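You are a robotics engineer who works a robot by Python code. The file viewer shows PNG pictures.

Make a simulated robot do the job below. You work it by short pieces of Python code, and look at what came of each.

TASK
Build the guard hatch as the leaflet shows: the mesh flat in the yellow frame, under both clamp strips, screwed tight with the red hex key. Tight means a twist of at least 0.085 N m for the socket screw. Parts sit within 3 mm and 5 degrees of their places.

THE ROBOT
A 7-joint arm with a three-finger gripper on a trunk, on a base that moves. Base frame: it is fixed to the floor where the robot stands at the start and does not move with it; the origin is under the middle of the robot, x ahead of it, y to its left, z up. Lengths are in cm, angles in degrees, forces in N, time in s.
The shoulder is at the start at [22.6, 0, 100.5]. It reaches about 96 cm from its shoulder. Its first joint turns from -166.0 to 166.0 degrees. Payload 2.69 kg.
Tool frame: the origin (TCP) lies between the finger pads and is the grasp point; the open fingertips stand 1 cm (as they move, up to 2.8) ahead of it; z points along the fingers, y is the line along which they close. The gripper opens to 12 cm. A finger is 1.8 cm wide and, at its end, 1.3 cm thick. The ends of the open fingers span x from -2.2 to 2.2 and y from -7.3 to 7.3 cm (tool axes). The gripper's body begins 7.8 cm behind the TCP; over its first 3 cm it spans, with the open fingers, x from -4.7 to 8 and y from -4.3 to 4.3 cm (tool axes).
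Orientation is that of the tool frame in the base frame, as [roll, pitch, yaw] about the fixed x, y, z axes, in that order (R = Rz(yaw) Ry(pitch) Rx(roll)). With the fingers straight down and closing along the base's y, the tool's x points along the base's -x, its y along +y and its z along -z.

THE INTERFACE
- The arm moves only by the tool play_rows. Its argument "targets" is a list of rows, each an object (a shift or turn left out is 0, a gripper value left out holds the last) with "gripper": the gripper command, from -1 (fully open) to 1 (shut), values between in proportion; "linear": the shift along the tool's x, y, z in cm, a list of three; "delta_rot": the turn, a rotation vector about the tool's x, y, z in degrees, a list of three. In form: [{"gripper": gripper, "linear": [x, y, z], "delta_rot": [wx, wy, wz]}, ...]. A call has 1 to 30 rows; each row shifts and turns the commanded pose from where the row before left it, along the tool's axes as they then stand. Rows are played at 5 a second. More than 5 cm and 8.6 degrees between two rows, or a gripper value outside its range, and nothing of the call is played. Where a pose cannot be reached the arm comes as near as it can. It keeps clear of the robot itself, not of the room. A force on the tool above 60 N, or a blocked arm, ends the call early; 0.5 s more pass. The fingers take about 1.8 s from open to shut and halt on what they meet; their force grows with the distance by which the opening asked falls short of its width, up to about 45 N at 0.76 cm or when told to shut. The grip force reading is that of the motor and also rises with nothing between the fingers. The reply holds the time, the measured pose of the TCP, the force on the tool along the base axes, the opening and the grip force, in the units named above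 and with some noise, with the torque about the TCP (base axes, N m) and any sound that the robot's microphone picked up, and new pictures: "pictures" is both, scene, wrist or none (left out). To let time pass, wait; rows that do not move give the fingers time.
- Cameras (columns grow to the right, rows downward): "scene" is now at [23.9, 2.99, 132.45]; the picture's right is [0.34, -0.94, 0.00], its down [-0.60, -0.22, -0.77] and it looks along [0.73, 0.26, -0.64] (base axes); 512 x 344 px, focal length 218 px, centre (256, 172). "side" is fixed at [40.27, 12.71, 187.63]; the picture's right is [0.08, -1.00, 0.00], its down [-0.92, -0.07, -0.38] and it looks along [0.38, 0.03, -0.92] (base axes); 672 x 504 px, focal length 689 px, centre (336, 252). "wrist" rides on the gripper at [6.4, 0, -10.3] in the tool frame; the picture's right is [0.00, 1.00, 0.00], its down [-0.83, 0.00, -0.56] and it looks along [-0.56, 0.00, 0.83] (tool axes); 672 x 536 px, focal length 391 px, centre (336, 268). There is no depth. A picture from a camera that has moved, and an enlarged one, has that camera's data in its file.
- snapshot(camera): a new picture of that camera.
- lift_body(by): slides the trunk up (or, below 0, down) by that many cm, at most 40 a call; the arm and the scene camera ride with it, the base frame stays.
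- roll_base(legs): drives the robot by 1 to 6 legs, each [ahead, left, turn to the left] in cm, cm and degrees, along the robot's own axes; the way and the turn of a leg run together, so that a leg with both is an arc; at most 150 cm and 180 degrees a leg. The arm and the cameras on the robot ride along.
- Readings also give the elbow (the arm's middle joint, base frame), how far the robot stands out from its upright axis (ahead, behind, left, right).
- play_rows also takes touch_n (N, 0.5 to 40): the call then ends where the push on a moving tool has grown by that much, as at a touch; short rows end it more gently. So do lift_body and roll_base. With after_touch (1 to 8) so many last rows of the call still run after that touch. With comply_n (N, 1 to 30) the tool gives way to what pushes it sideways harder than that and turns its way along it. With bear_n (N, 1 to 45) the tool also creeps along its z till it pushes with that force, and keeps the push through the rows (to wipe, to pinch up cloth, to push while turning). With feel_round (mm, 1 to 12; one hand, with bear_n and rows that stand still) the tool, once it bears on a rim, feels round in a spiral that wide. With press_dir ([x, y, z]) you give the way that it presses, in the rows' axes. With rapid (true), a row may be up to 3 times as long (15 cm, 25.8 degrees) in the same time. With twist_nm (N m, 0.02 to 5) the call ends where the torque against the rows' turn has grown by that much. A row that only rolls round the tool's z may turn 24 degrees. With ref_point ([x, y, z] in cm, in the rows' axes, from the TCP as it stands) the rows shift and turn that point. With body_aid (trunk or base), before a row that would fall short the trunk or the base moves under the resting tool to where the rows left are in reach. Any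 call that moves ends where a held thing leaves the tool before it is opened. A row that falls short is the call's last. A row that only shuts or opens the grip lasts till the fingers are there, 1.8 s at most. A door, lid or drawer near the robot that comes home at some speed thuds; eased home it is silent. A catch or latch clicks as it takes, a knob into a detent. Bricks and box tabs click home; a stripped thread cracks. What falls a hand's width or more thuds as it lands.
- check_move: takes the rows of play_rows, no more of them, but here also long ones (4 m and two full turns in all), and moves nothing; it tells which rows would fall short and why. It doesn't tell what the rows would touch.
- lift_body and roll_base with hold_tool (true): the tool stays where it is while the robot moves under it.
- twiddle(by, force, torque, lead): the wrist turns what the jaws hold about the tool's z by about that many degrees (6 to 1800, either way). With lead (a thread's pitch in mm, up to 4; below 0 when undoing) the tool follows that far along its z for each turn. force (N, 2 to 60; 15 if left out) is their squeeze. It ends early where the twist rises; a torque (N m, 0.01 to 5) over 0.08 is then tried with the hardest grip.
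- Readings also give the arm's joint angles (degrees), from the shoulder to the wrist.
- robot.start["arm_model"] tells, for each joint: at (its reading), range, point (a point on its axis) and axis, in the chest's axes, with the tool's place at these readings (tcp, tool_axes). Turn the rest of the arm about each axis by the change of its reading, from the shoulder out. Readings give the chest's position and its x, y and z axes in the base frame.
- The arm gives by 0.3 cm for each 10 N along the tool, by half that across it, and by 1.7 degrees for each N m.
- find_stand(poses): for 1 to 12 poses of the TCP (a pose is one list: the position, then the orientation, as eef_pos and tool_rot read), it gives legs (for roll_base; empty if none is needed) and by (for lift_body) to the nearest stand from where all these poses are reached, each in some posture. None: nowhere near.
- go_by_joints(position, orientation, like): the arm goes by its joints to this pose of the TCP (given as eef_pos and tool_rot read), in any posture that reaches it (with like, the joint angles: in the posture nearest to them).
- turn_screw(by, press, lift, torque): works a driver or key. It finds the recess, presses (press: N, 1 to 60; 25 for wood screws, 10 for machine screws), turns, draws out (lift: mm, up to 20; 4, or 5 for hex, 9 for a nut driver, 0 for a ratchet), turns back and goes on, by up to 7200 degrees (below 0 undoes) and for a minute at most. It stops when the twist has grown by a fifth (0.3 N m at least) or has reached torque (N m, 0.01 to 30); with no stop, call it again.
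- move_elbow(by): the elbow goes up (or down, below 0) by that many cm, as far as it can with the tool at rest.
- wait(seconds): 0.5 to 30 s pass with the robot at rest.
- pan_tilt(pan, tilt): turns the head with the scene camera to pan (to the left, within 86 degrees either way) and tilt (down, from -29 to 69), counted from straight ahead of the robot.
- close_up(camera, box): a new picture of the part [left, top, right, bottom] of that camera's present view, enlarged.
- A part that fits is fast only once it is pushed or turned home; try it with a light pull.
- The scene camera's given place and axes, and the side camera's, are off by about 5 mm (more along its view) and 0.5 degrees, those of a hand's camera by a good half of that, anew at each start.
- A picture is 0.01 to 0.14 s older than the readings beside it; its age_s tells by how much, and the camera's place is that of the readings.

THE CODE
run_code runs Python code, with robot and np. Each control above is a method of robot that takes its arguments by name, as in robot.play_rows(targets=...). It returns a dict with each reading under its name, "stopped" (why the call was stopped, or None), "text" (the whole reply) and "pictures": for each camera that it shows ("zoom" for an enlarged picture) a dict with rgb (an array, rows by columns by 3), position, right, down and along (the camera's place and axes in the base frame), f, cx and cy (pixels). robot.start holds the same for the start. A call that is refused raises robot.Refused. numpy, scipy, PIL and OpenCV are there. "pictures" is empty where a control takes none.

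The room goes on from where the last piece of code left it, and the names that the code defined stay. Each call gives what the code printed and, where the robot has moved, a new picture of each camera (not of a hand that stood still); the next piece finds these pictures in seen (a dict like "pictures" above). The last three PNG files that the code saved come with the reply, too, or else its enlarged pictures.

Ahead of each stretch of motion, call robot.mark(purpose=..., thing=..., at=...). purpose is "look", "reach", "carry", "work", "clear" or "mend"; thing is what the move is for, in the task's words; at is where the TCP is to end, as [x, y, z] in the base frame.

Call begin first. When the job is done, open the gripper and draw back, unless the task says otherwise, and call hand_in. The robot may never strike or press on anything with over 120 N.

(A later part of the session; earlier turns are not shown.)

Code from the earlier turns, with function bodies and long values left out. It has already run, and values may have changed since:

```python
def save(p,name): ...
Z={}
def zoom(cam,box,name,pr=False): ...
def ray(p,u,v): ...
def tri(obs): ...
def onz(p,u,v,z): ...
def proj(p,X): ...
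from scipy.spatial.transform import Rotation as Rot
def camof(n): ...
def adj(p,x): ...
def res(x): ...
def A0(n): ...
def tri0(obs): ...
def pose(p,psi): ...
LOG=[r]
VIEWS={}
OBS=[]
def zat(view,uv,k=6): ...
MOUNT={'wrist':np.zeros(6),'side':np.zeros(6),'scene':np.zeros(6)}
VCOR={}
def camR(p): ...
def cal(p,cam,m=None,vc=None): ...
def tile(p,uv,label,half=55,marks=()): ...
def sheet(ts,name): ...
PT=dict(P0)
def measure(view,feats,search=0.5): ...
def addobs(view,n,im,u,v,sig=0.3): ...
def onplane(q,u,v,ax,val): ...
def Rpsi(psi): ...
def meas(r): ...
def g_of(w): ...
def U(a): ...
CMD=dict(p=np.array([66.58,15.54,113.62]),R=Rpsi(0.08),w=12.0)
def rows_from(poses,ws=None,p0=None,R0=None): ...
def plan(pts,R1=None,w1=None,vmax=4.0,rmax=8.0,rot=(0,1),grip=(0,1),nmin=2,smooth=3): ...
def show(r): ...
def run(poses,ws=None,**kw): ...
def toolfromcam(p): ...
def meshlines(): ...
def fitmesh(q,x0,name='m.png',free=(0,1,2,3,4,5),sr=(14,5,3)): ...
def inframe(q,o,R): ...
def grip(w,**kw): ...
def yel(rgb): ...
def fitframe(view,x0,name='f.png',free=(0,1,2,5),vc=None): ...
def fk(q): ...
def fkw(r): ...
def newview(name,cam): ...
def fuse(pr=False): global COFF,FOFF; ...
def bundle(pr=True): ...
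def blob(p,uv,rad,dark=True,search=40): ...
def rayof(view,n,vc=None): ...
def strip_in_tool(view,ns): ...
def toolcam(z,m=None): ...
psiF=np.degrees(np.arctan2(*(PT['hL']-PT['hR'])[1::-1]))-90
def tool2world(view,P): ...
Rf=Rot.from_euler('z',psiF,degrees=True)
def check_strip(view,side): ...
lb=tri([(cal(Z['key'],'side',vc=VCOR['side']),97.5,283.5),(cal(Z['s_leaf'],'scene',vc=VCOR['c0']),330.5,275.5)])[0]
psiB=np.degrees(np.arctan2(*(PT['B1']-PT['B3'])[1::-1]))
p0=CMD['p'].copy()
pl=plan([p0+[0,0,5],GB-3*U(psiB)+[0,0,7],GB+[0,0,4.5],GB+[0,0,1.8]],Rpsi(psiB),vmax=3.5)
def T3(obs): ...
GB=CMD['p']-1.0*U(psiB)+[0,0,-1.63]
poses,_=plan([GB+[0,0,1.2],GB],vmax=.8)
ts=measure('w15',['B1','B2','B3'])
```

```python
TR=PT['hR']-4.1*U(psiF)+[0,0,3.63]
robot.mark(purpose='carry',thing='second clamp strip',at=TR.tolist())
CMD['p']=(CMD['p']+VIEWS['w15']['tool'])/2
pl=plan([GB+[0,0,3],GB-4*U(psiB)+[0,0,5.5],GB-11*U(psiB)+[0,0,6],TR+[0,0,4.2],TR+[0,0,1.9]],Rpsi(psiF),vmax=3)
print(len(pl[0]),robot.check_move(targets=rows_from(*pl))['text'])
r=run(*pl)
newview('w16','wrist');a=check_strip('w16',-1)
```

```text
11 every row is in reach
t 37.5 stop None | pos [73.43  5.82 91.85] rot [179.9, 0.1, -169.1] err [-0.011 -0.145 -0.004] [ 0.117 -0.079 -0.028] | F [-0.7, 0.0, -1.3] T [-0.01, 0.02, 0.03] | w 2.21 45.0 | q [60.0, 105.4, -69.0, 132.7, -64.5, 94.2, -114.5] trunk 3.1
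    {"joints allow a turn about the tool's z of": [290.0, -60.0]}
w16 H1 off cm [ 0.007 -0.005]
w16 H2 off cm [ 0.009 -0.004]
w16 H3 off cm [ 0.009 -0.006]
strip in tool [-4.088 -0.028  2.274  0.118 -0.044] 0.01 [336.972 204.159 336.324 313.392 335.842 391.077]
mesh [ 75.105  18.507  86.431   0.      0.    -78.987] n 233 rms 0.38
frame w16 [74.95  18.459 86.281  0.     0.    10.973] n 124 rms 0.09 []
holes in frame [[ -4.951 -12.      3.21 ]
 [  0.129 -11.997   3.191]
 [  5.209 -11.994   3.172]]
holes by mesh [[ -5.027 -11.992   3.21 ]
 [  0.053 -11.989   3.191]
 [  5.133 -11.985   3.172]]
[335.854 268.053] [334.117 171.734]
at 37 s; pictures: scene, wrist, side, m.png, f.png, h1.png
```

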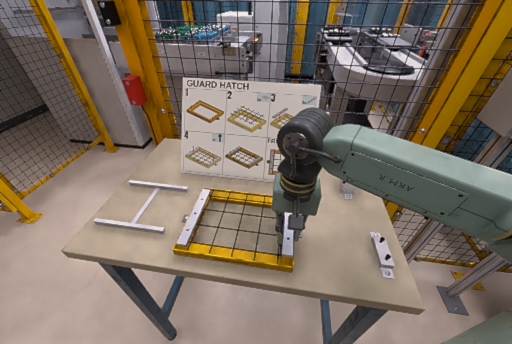

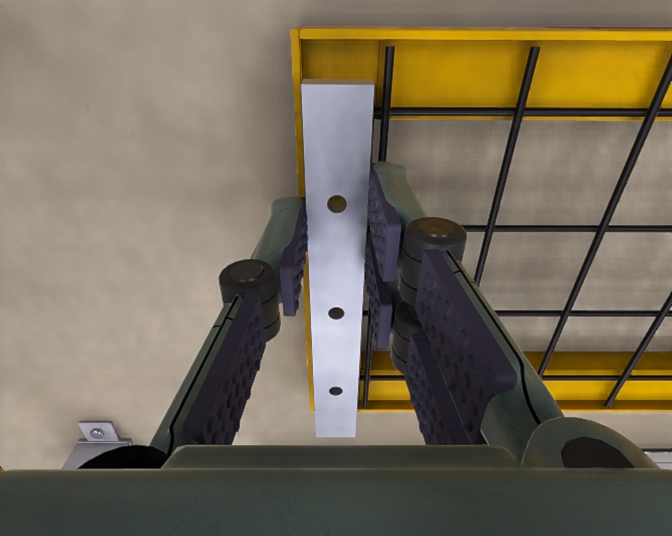

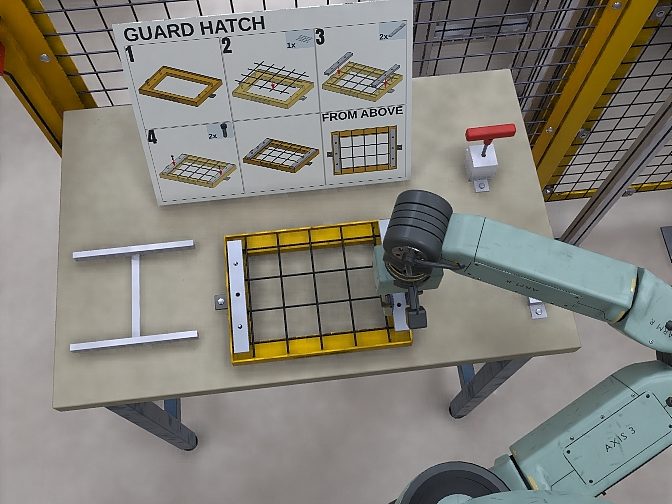

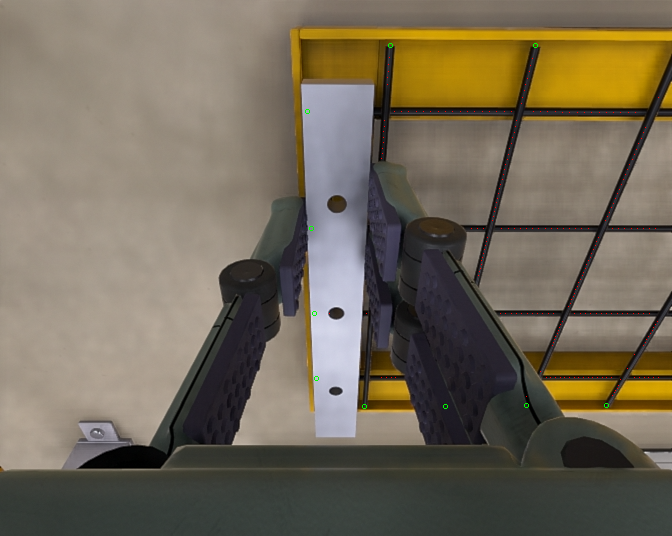

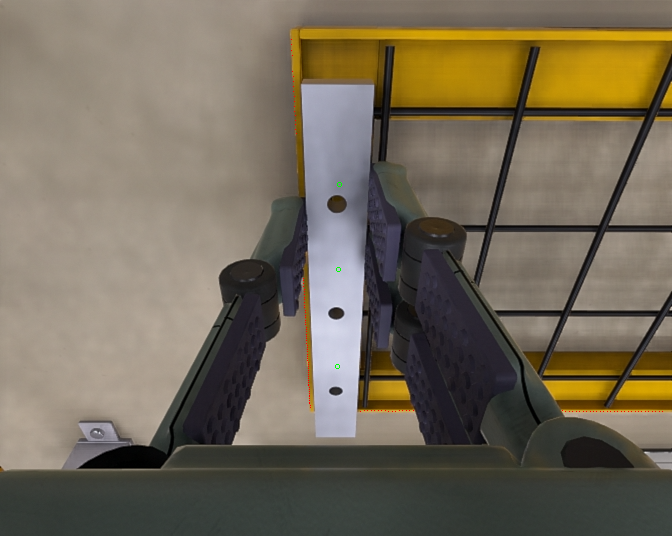

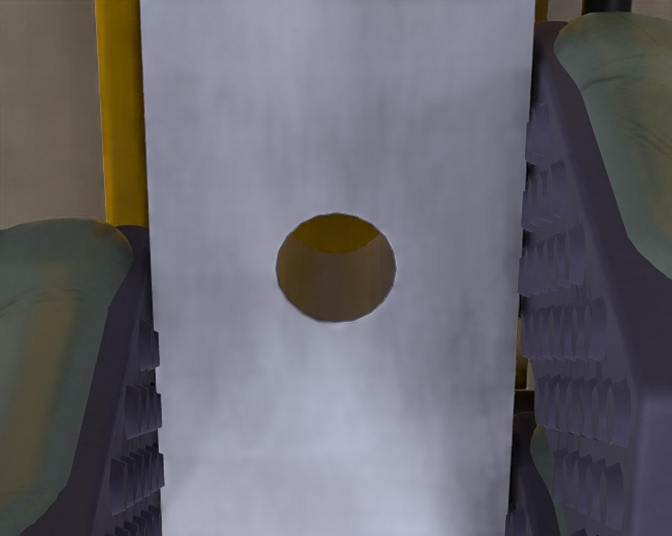

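```python
T=CMD['p']-Rf.apply([.07,-.105,0])+[0,0,-1.86];R1=CMD['R']
r=run([(T+[0,0,z],R1) for z in(1.6,1.35,1.05,.75,.45,.2,.05,-.07,-.18)],touch_n=5)
newview('w17','wrist');print(VIEWS['w17']['tool']-T);a=check_strip('w17',-1)
```

```text
t 39.8 stop stopped in row 9: the force on the tool changed by as much as was asked; the commanded pose now lies on the row's line, as far along as the tool got | pos [73.37  6.   90.07] rot [-179.8, 0.2, -169.1] err [ 0.017 -0.055  0.256] [-0.159 -0.234 -0.028] | F [0.8, 1.1, 0.2] T [-0.03, 0.04, 0.01] | w 2.21 45.5 | q [59.9, 104.4, -71.4, 134.2, -67.0, 92.7, -113.8] trunk 3.1
    {"joints allow a turn about the tool's z of": [290.0, -60.0], 'stopped in row 9': "the force on the tool changed by as much as was asked; the commanded pose now lies on the row's line, as far along as the tool got"}
[ 0.035 -0.062  0.123]
w17 H1 off cm [ 0.008 -0.004]
w17 H2 off cm [ 0.008 -0.002]
w17 H3 off cm [ 0.008 -0.001]
strip in tool [-4.088 -0.029  2.27   0.091 -0.03 ] 0.0 [337.021 204.141 336.322 313.396 335.832 391.116]
mesh [ 75.272  18.423  86.583   0.      0.    -79.195] n 201 rms 0.57
frame w17 [75.141 18.379 86.433  0.     0.    10.849] n 106 rms 0.05 []
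holes in frame [[ -5.061 -11.873   1.443]
 [  0.019 -11.874   1.451]
 [  5.099 -11.875   1.46 ]]
holes by mesh [[ -5.095 -11.874   1.443]
 [ -0.015 -11.866   1.451]
 [  5.065 -11.859   1.46 ]]
[336.119 267.945] [336.329 287.987]
at 40 s; pictures: scene, wrist, side, m.png, f.png, h1.png
```

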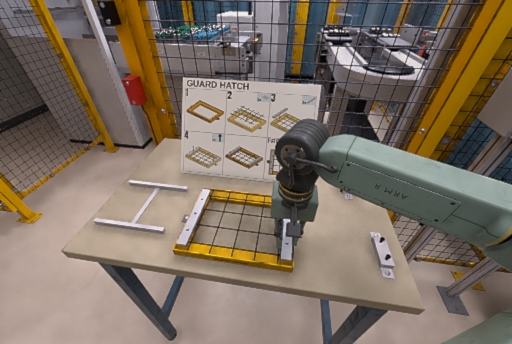

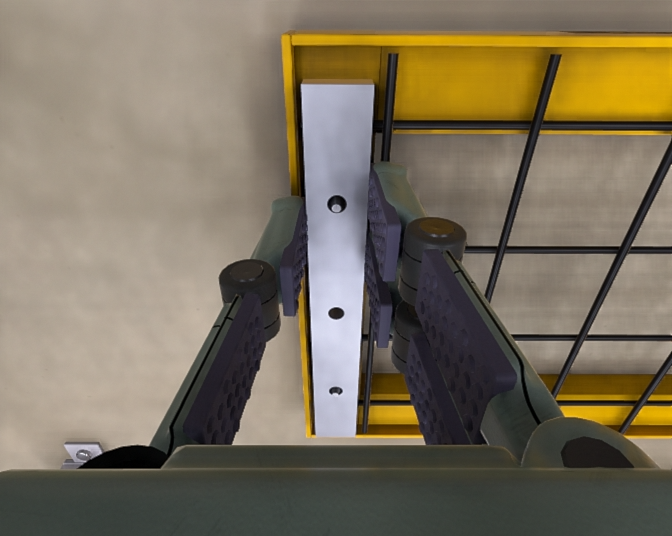

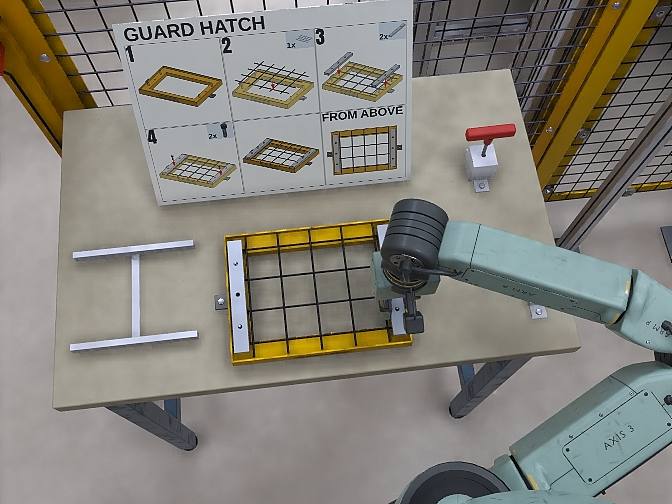

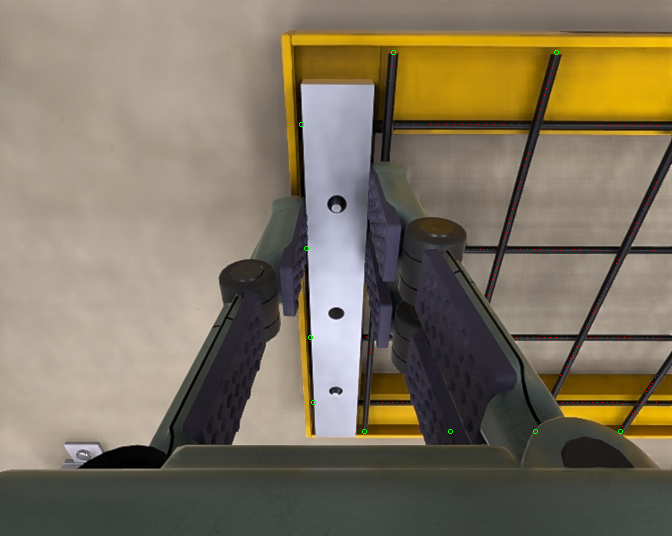

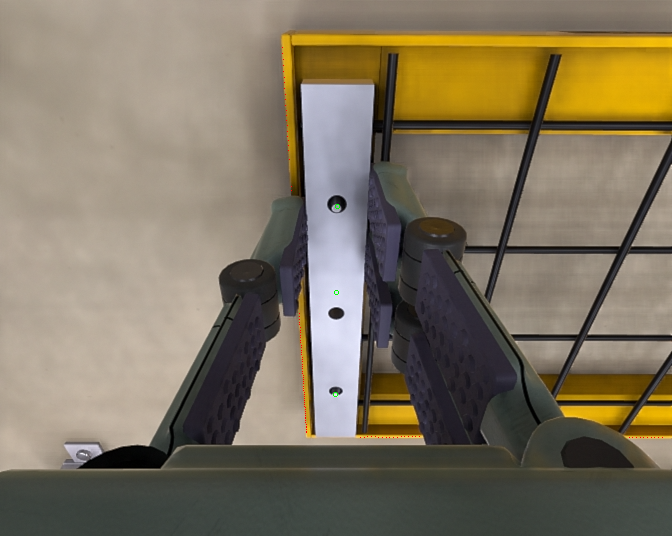

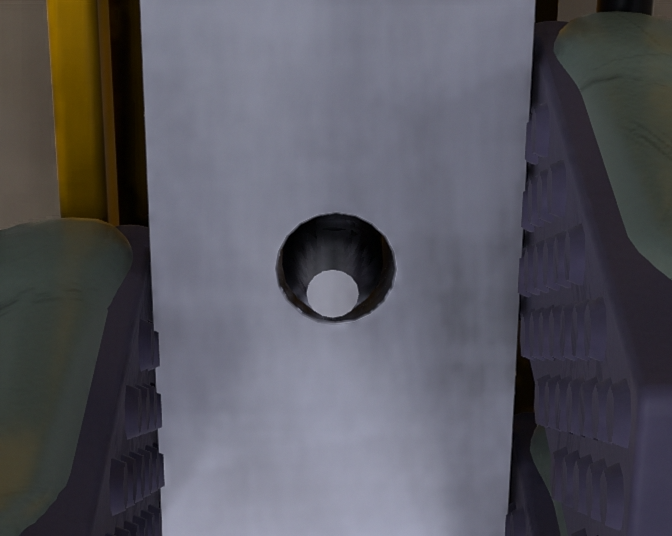

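```python
SD=bundle(False);print(MOUNT['wrist'],PT['hL'],PT['hR'],PT['sN'],PT['sF'],PT['sFh'])
CMD['p']=VIEWS['w17']['tool'].copy();CMD['R']=Rot.from_rotvec([0,-.12,0],degrees=True)*Rpsi(10.9)
GS=PT['sN']+[0,0,2.0]
robot.mark(purpose='clear',thing='second clamp strip',at=(CMD['p']+[0,0,3]).tolist())
r=grip(3.0)
newview('w18','wrist');check_strip('w18',-1)
robot.mark(purpose='reach',thing='socket screw',at=GS.tolist())
p0=CMD['p'].copy()
pl=plan([p0+[0,0,4.5],GS+[0,0,5],GS+[0,0,1.8]],Rpsi(psiF),vmax=3.5)
print(len(pl[0]),robot.check_move(targets=rows_from(*pl))['text'])
r=run(*pl)
newview('w19','wrist');newview('c19','scene');print(VIEWS['w19']['tool'])
for n in('sN','sF'):
    z=zat('w19',proj(cal(VIEWS['w19']['pic'],'wrist'),PT[n]));Z['w19'+n]=z;save(z,'w19%s.png'%n);print(n,proj(cal(z,'wrist',vc=VIEWS['w19']['mu']),PT[n]))
```

```text
[-0.095 -0.139 -0.512  0.074  0.132  0.072] [72.965 30.102 86.316] [77.483  6.736 86.315] [ 77.049 -15.836  87.682] [ 81.366 -15.029  87.683] [ 81.322 -14.974  86.459]
t 40.4 stop None | pos [73.2   5.97 90.19] rot [-179.8, 0.2, -169.1] err [-0.187 -0.023  0.072] [-0.159 -0.114 -0.001] | F [0.9, 0.1, 0.7] T [-0.02, -0.02, 0.01] | w 3.04 0.0 | q [59.9, 104.5, -71.3, 134.4, -66.9, 92.7, -113.5] trunk 3.1
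    {'mean force': [0.54, 0.91, 1.04], "joints allow a turn about the tool's z of": [290.0, -60.0]}
w18 H1 off cm [-0.063  0.042]
w18 H2 off cm [-0.073 -0.019]
w18 H3 off cm [-0.089 -0.059]
strip in tool [-4.233 -0.111  2.466 -0.01   0.116] 0.05 [335.104 205.301 334.505 312.796 333.949 389.713]
mesh [ 75.249  18.348  86.625   0.      0.    -79.084] n 203 rms 0.39
frame w18 [75.117 18.301 86.475  0.     0.    11.023] n 102 rms 0.07 []
holes in frame [[ -5.038 -11.846   1.27 ]
 [  0.042 -11.861   1.284]
 [  5.122 -11.876   1.297]]
holes by mesh [[ -5.061 -11.854   1.27 ]
 [  0.019 -11.855   1.284]
 [  5.099 -11.857   1.297]]
[336.152 267.996] [336.111 300.374]
10 every row is in reach
t 42.8 stop None | pos [ 77.16 -15.7   91.6 ] rot [-179.9, 0.2, -169.2] err [0.111 0.136 0.118] [-0.061 -0.215 -0.128] | F [0.6, 0.1, 0.5] T [-0.01, -0.01, 0.01] | w 3.04 0.0 | q [86.7, 100.2, -71.8, 121.9, -71.6, 99.5, -152.6] trunk 3.1
    {"joints allow a turn about the tool's z of": [80.0, -20.0]}
[ 77.116 -15.693  91.572]
sN [347.26 256.77]
sF [345.61 259.21]
at 43 s; pictures: scene, wrist, side, h1.png, w19sN.png, w19sF.png
```

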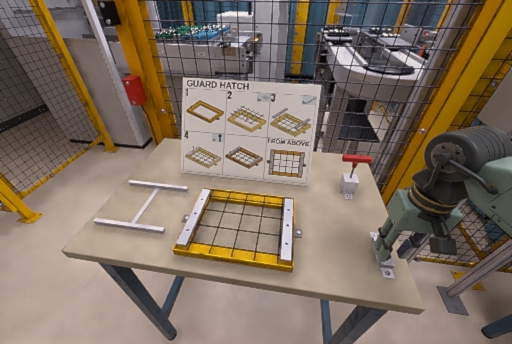

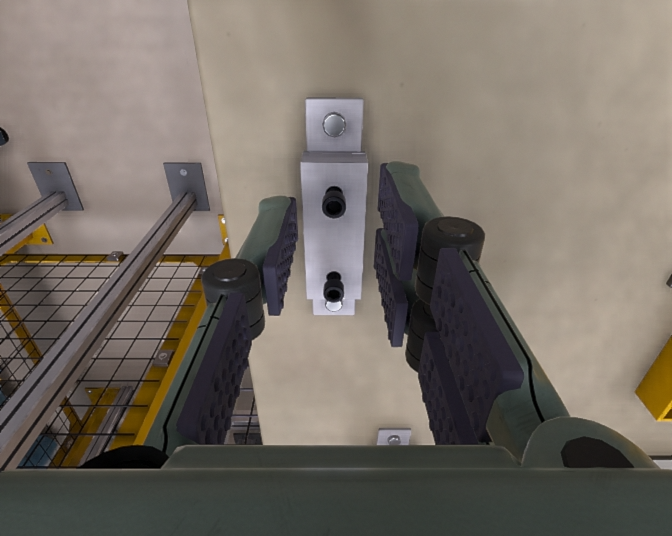

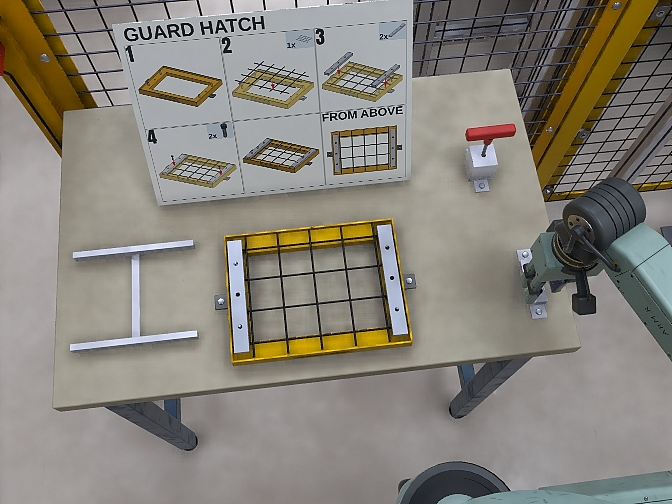

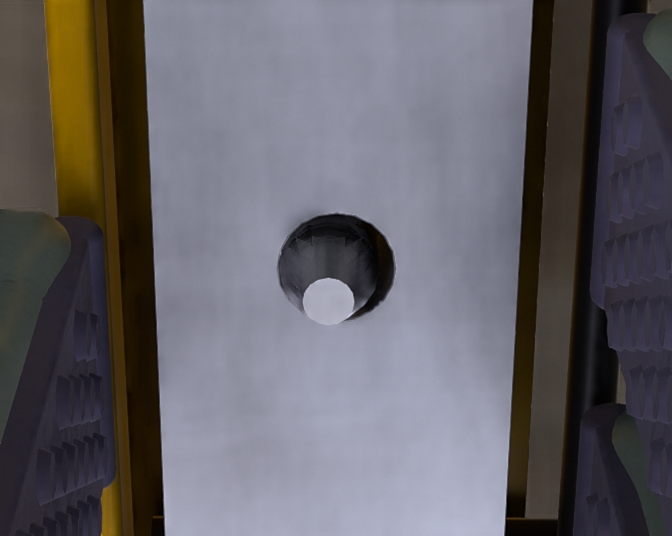

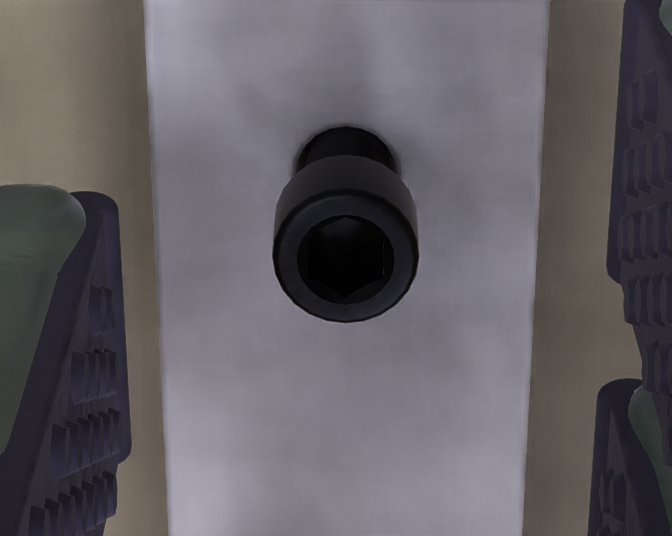

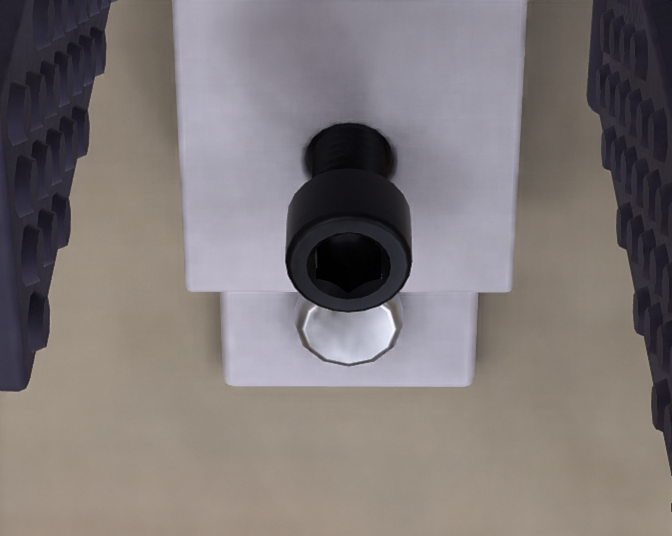

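```python
addobs('w19','sN','w19sN',346,259);addobs('w19','sF','w19sF',349,265)
s_=onz(*rayof('w19','sN'),87.68);print(s_,onplane(toolcam(Z['w19sN']),346,259,2,3.89))
CMD['p']=VIEWS['w19']['tool'].copy();CMD['R']=Rot.from_rotvec([-.05,-.15,0],degrees=True)*Rpsi(10.85)
GS=s_-0.06*U(100.9)+[0,0,1.98]
poses,_=plan([GS+[0,0,1],GS],Rpsi(10.9),vmax=.8)
r=run(poses+[poses[-1]],[None]*len(poses)+[0.35])
newview('w20','wrist');print(VIEWS['w20']['tool'])
zoom('wrist',[280,160,392,250],'w20z');zoom('scene',[350,215,435,290],'s20');
```

```text
[ 77.07  -15.837  87.68 ] [ 0.082 -0.131  3.89 ]
t 44.7 stop None | pos [ 76.93 -16.    89.53] rot [-179.9, -0.4, -169.0] err [-0.152 -0.104 -0.13 ] [-0.174  0.374  0.1  ] | F [-0.5, -0.2, -0.5] T [-0.03, 0.0, 0.01] | w 0.69 15.4 | q [87.0, 98.8, -74.2, 123.0, -73.9, 98.4, -152.6] trunk 3.1
    {"joints allow a turn about the tool's z of": [100.0, -20.0]}
[ 77.014 -15.976  89.502]
at 45 s; pictures: scene, wrist, side, w20z.png, s20.png
```

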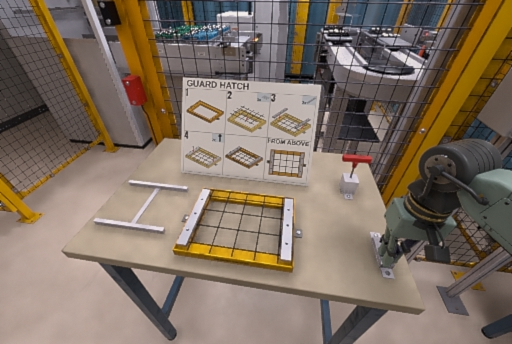

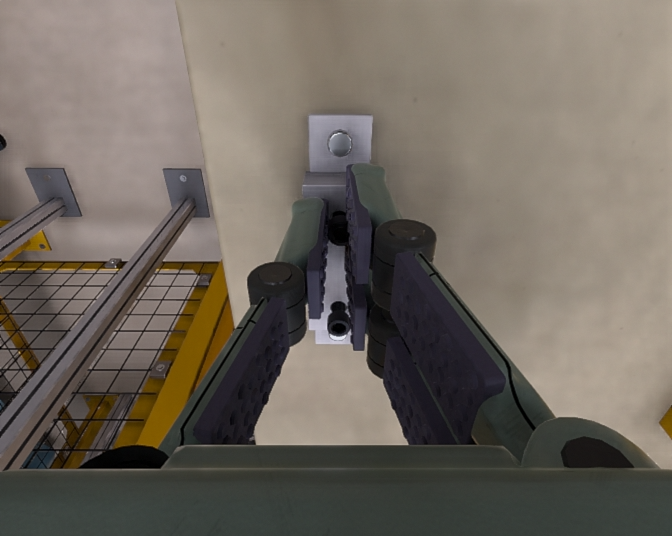

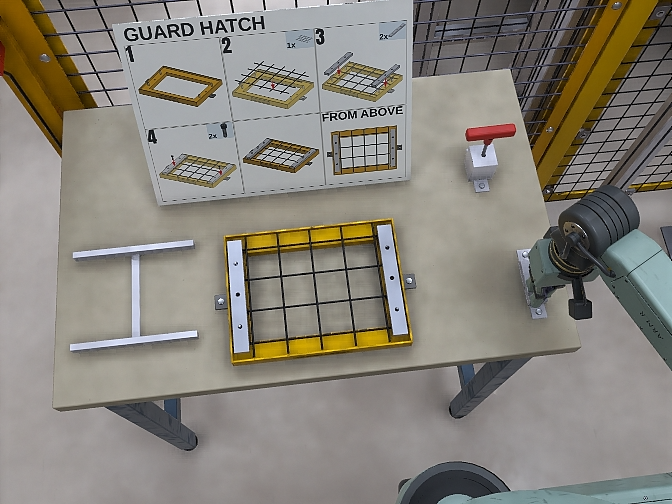

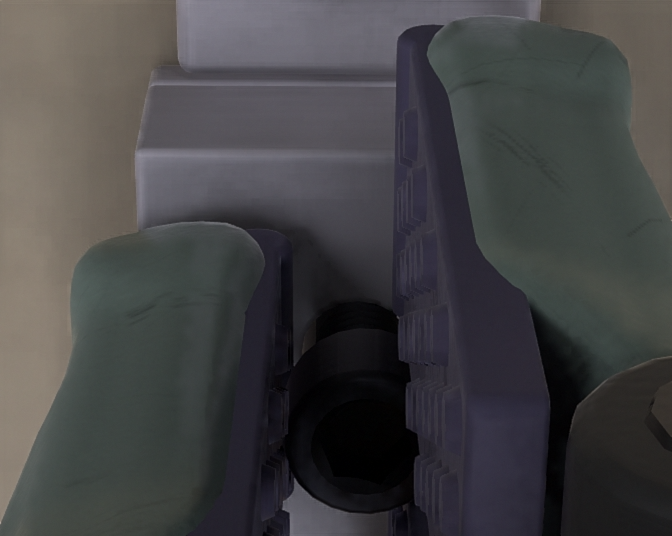

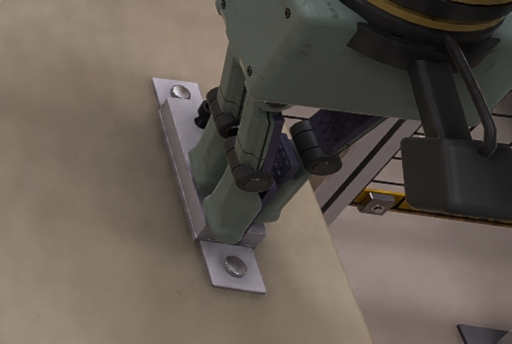

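```python
so=onplane(toolcam(Z['w20z']),367,442,2,1.85);print('head in tool',so)
HL=PT['hL']+[0,0,1.31];HR=PT['hR']+[0,0,1.31]
TS=HL-Rpsi(10.9).apply([so[0],so[1],0])+[0,0,3.3]
robot.mark(purpose='carry',thing='socket screw',at=TS.tolist())
CMD['p']=VIEWS['w20']['tool'].copy();CMD['R']=Rot.from_rotvec([-.12,.3,0],degrees=True)*Rpsi(10.95)
p0=CMD['p'].copy()
pa,_=plan([p0+[0,0,2.2]],vmax=.9)
keep=dict(CMD);CMD['p']=p0+[0,0,2.2]
pb,_=plan([p0+[0,0,7.5],TS+[0,0,6],TS+[0,0,2.3]],Rpsi(10.9),vmax=4);CMD.update(keep)
pa=[(p0+[0,0,z],CMD['R']) for z in(.3,.8,1.5,2.2)]
print(robot.check_move(targets=rows_from(pa+pb))['text'])
r=run(pa+pb)
newview('w21','wrist');newview('c21','scene');print(VIEWS['w21']['tool'])
zoom('wrist',[280,160,392,250],'w21z')
for v in('c21','side'):
    z=zat(v,proj(cal(VIEWS[v]['pic'],VIEWS[v]['cam']),HL+[0,0,1.5]),12);Z[v+'z']=z;save(z,v+'z.png')
```

```text
head in tool [-0.004  0.13   1.85 ]
every row is in reach
t 49.1 stop None | pos [72.85 30.04 93.15] rot [-179.9, 0.1, -169.1] err [-0.136  0.066 -0.076] [-0.079 -0.117 -0.   ] | F [0.1, 0.0, 0.7] T [0.03, 0.01, 0.04] | w 0.69 14.8 | q [15.4, 108.3, -77.0, 112.2, -68.2, 94.6, -91.3] trunk 3.1
    {"joints allow a turn about the tool's z of": [270.0, -80.0]}
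[72.801 30.033 93.169]
at 49 s; pictures: scene, wrist, side, w21z.png, c21z.png, sidez.png
```

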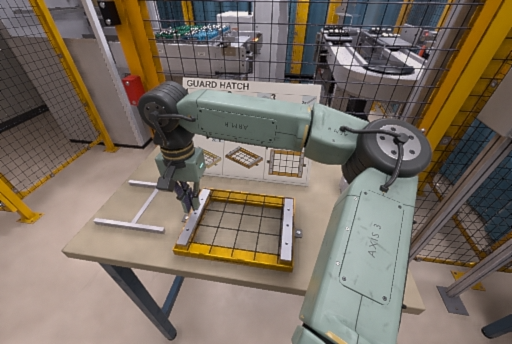

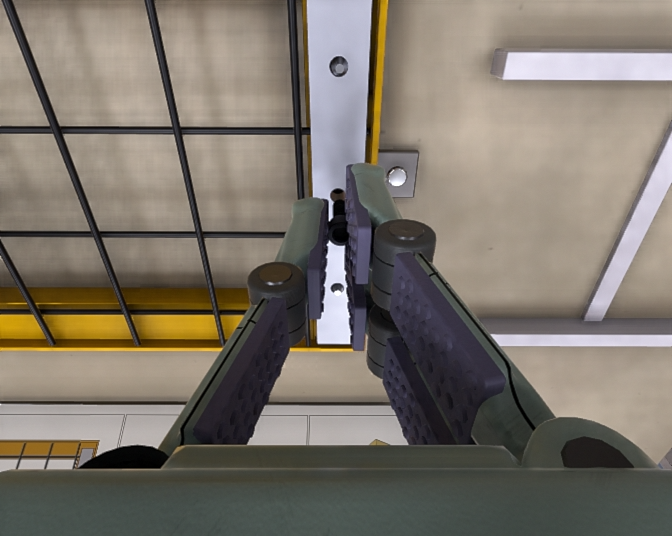

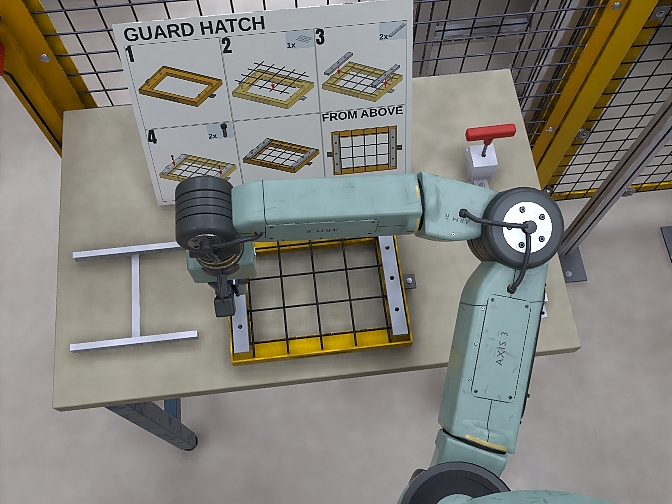

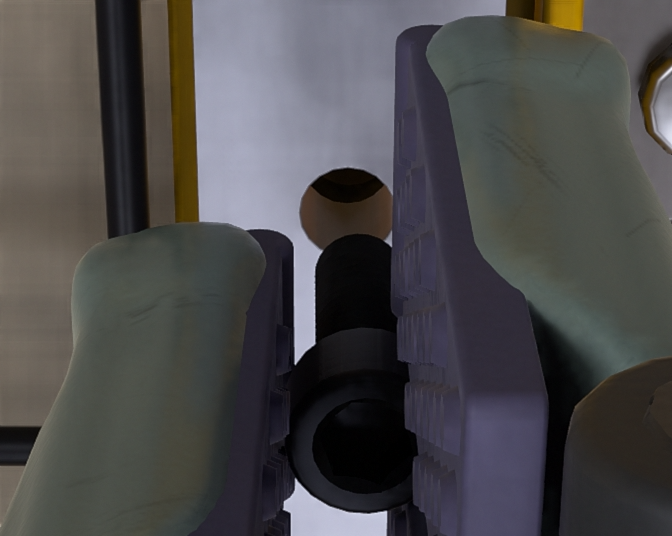

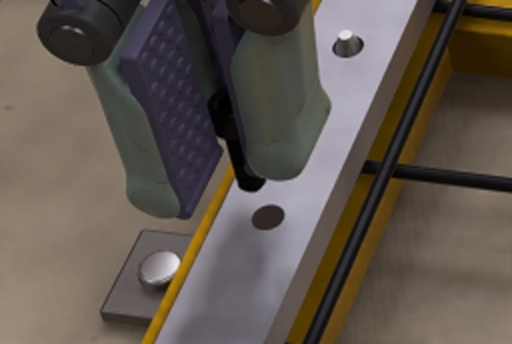

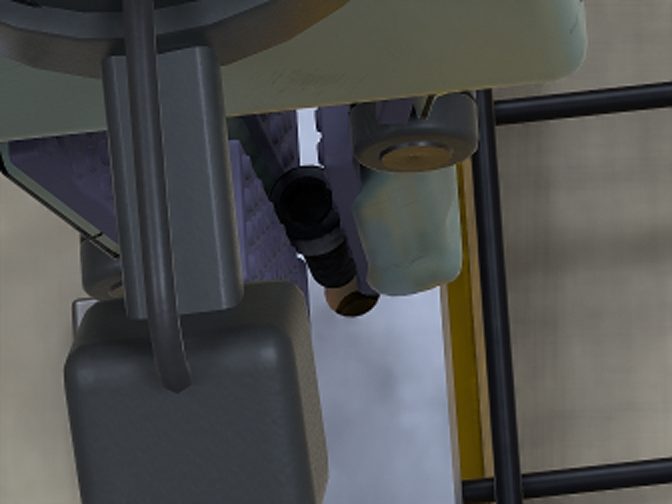

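```python
def rel3(ref,obs):
    """obs: (view, image, uv of the reference point, uv of the point); cameras shifted so that the reference is exact"""
    L=[]
    for v,im,a,b in obs:
        q=cal(Z[im],VIEWS[v]['cam'],vc=VIEWS[v].get('mu'));o,d=ray(q,a[0]+.5,a[1]+.5);e=(ref-o)-d*((ref-o)@d);q['position']=q['position']+e;L.append((q,b[0]+.5,b[1]+.5))
    X,e=tri(L);return X-ref,np.array(e)
d,e=rel3(HL,[('w21','w21z',(348,211),(359,274)),('c21','c21z',(268,217),(250,180)),('side','sidez',(352,293),(333,267))]);print('tip-hole',Rf.inv().apply(d),e)
d2,e=rel3(HL,[('w21','w21z',(348,211),(367,441)),('side','sidez',(352,293),(308,201))]);print('head-hole',Rf.inv().apply(d2),e)
print(Rf.inv().apply(VIEWS['w21']['tool']-HL), onplane(toolcam(Z['w21z']),359,274,0,0),onplane(toolcam(Z['w21z']),348,211,2,93.17-87.63))
```

```text
tip-hole [-0.138  0.077  1.383] [0.01  0.027 0.018]
head-hole [0.021 0.097 3.474] [0.004 0.004]
[-0.173 -0.037  5.543] [0.    0.108 4.261] [-0.082  0.041  5.54 ]
at 49 s; pictures: none, as the robot has not moved
```

```python
T=CMD['p']+Rf.apply([.11,-.07,0])+[0,0,-1.3];R1=CMD['R']
r=run([(T+[0,0,z],R1) for z in(1.0,.6,.25,.05,-.1,-.3,-.6,-.9,-1.1,-1.25,-1.35,-1.45,-1.55,-1.65)],touch_n=3)
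newview('w22','wrist');newview('c22','scene');print(Rf.inv().apply(VIEWS['w22']['tool']-HL))
def look3(n,P,k=12):
    zoom('wrist',[280,160,392,250],'w%dz'%n)
    for v in('c%d'%n,'side'):
        z=zat(v,proj(cal(VIEWS[v]['pic'],VIEWS[v]['cam']),P),k);Z[v+'z']=z;save(z,v+'z.png')
look3(22,HL+[0,0,1.5])
```

```text
t 52.4 stop stopped in row 14: the force on the tool changed by as much as was asked; the commanded pose now lies on the row's line, as far along as the tool got | pos [73.07 29.92 90.75] rot [-180.0, 0.1, -169.0] err [-0.037 -0.006  0.474] [ 0.019 -0.098  0.1  ] | F [-0.5, 1.5, -1.0] T [0.04, 0.04, 0.03] | w 0.69 14.5 | q [15.7, 106.5, -79.4, 113.8, -70.7, 92.6, -91.0] trunk 3.1
    {"joints allow a turn about the tool's z of": [270.0, -80.0], 'stopped in row 14': "the force on the tool changed by as much as was asked; the commanded pose now lies on the row's line, as far along as the tool got"}
[ 0.011 -0.186  3.092]
at 52 s; pictures: scene, wrist, side, w22z.png, c22z.png, sidez.png
```

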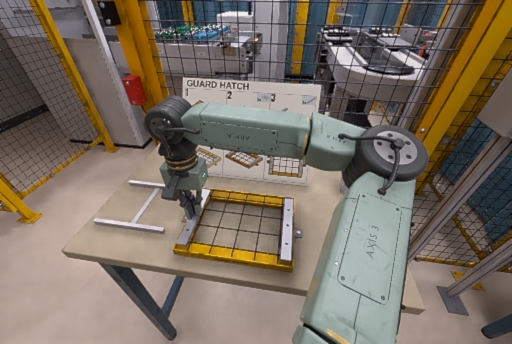

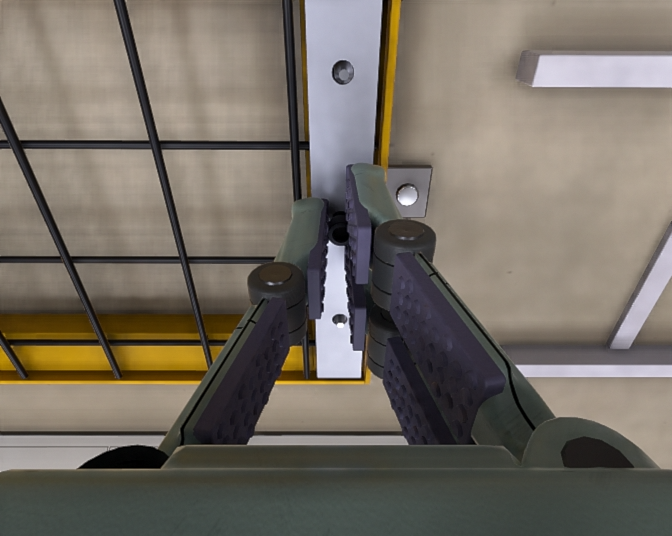

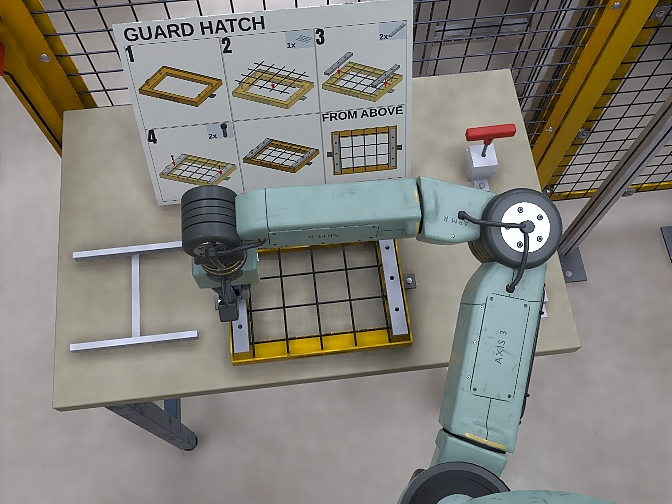

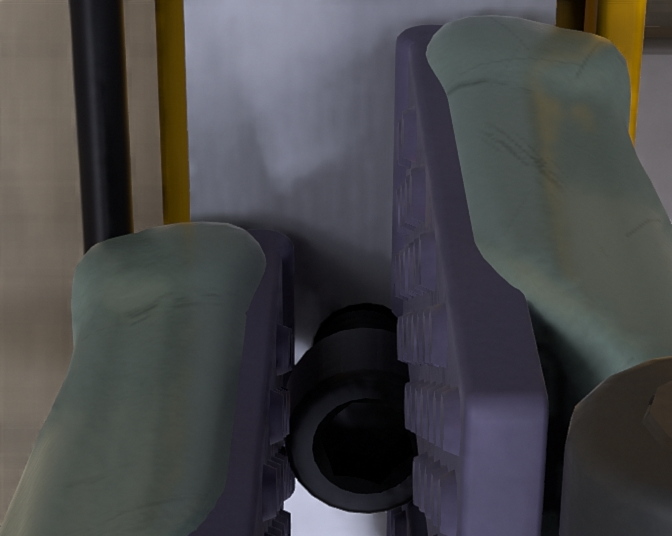

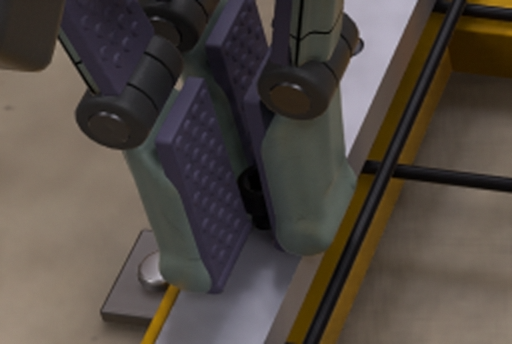

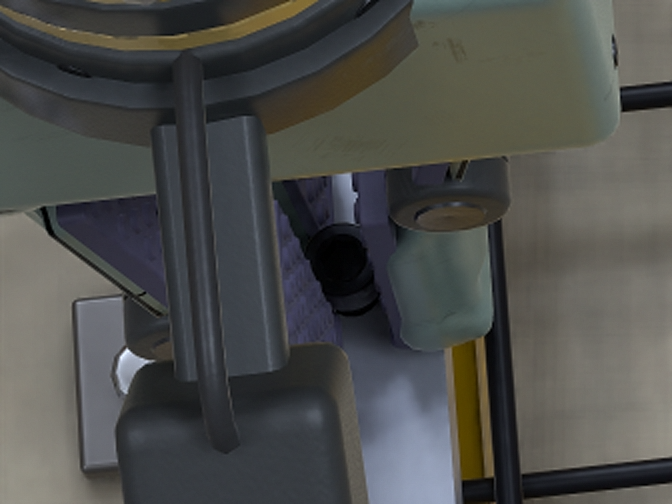

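```python
robot.mark(purpose='work',thing='socket screw',at=(VIEWS['w22']['tool']+[0,0,-.15]).tolist())
rows=[dict(linear=[0,0,.12])]+[dict(delta_rot=[0,0,a]) for a in [8,16]+[22]*9+[14,6]]
print(robot.check_move(targets=rows)['text'])
r=robot.play_rows(targets=rows,bear_n=3,ref_point=[0,0.14,0]);LOG.append(r);print(r['text'])
newview('w23','wrist');newview('c23','scene');print(Rf.inv().apply(VIEWS['w23']['tool']-HL))
look3(23,HL+[0,0,1.5])
```

```text
every row is in reach
time_s: 56.0
eef_pos: [73.13, 30.13, 90.65]
tool_rot: [-179.6, 0.1, -51.5]
ft_force: [-1.5, 2.1, 3.6]
wrist_torque: [0.02, 0.02, -0.01]
gripper_width: 0.64
gripper_force: 14.2
joint angles: [17.3, 125.0, -91.0, 113.6, -57.9, 75.6, 143.5]
elbow: [71.08, -5.55, 120.94]
joints allow a turn about the tool's z of: [20.0, -320.0]
trunk travel left (down, up): [-58.2, 3.1]
robot x, y, heading: [19.33, -0.16, 0.0]
stands out: [60.6, 30.6, 34.8, 30.6]
chest position: [32.02, -0.05, 100.57]
chest axes: [[1.0, -0.0013, 0.0003], [0.0013, 1.0, -0.0001], [-0.0003, 0.0001, 1.0]]
head pan, tilt: [19.8, 39.5]
[0.183 0.016 3.05 ]
at 56 s; pictures: scene, wrist, side, w23z.png, c23z.png, sidez.png
```

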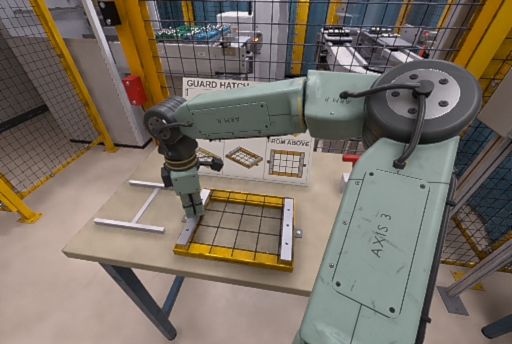

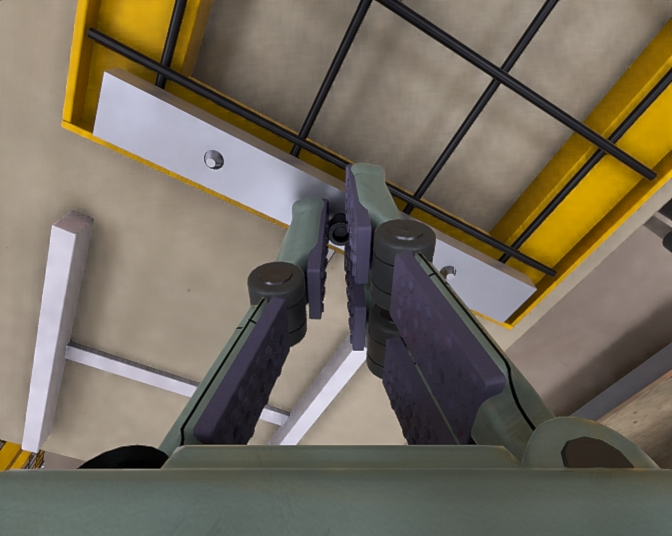

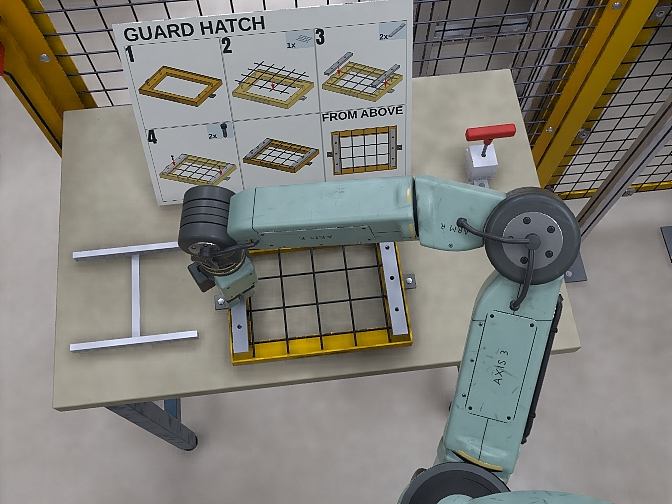

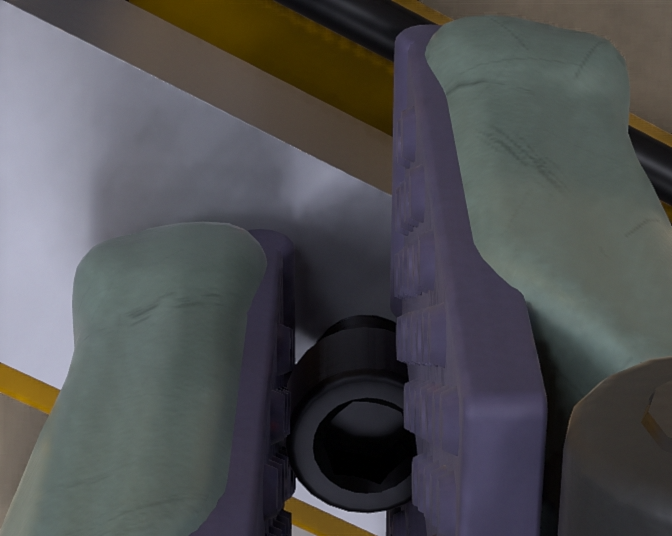

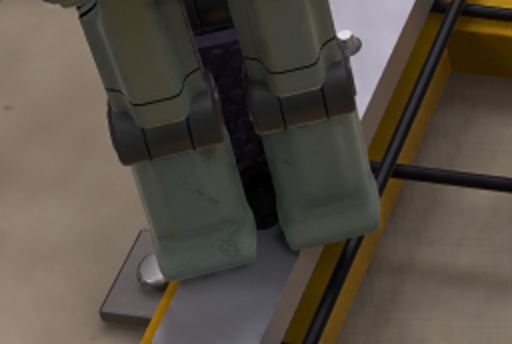

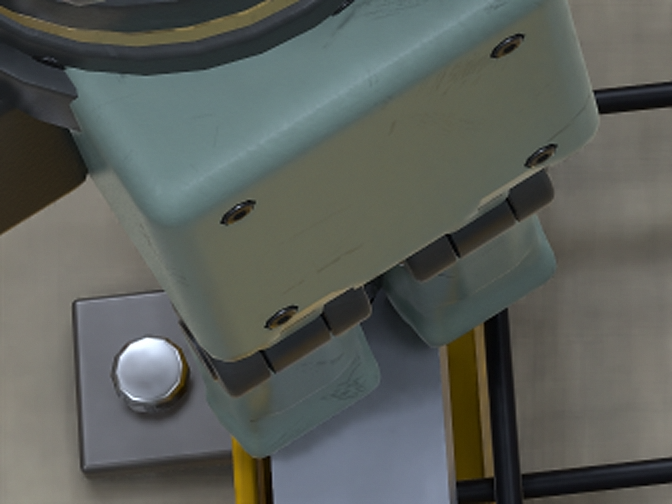

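```python
CMD['p']=VIEWS['w23']['tool'].copy();CMD['R']=meas(r)[1]
GS=PT['sF']+[0,0,2.0]
robot.mark(purpose='clear',thing='socket screw',at=(CMD['p']+[0,0,3]).tolist())
r=grip(3.0)
newview('w24','wrist');zoom('wrist',[280,160,392,250],'w24z')
robot.mark(purpose='reach',thing='second socket screw',at=GS.tolist())
p0=CMD['p'].copy()
pl=plan([p0+[0,0,5],GS+[0,0,6],GS+[0,0,1.8]],Rpsi(-79.1),vmax=3.5,rmax=8.5,rot=(.04,.97))
print(len(pl[0]),robot.check_move(targets=rows_from(*pl))['text'])
r=run(*pl)
newview('w25','wrist');newview('c25','scene');print(VIEWS['w25']['tool'])
z=zat('w25',proj(cal(VIEWS['w25']['pic'],'wrist'),PT['sF']));Z['w25z']=z;save(z,'w25z.png');print(proj(cal(z,'wrist',vc=VIEWS['w25']['mu']),PT['sF']))
z=zat('c25',proj(cal(VIEWS['c25']['pic'],'scene'),HL+[0,0,.6]),12);Z['c25z']=z;save(z,'c25z.png');print(proj(cal(z,'scene'),[HL,HL+[0,0,1]]))
```

```text
t 57.2 stop None | pos [73.28 30.14 90.76] rot [-179.4, 0.1, -51.8] err [ 0.139 -0.013  0.085] [ 0.124 -0.157 -0.3  ] | F [1.3, 1.3, 3.9] T [0.0, 0.03, 0.0] | w 3.0 0.0 | q [17.2, 125.0, -90.8, 113.5, -57.9, 75.8, 143.6] trunk 3.1
    {'mean force': [0.83, 0.96, 2.3], "joints allow a turn about the tool's z of": [20.0, -320.0]}
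24 every row is in reach
t 62.4 stop None | pos [ 81.74 -15.    91.46] rot [-179.8, 0.0, 101.0] err [ 0.374  0.029 -0.023] [-0.038  0.196  0.1  ] | F [0.7, -0.2, 0.5] T [0.02, 0.01, 0.0] | w 3.0 0.1 | q [79.6, 101.6, -75.0, 114.4, -73.0, 98.7, -63.6] trunk 3.1
    {"joints allow a turn about the tool's z of": [100.0, -110.0]}
[ 81.691 -15.044  91.47 ]
[322.687 276.117]
[[260.648 190.031]
 [252.698 159.624]]
at 62 s; pictures: scene, wrist, side, w24z.png, w25z.png, c25z.png
```

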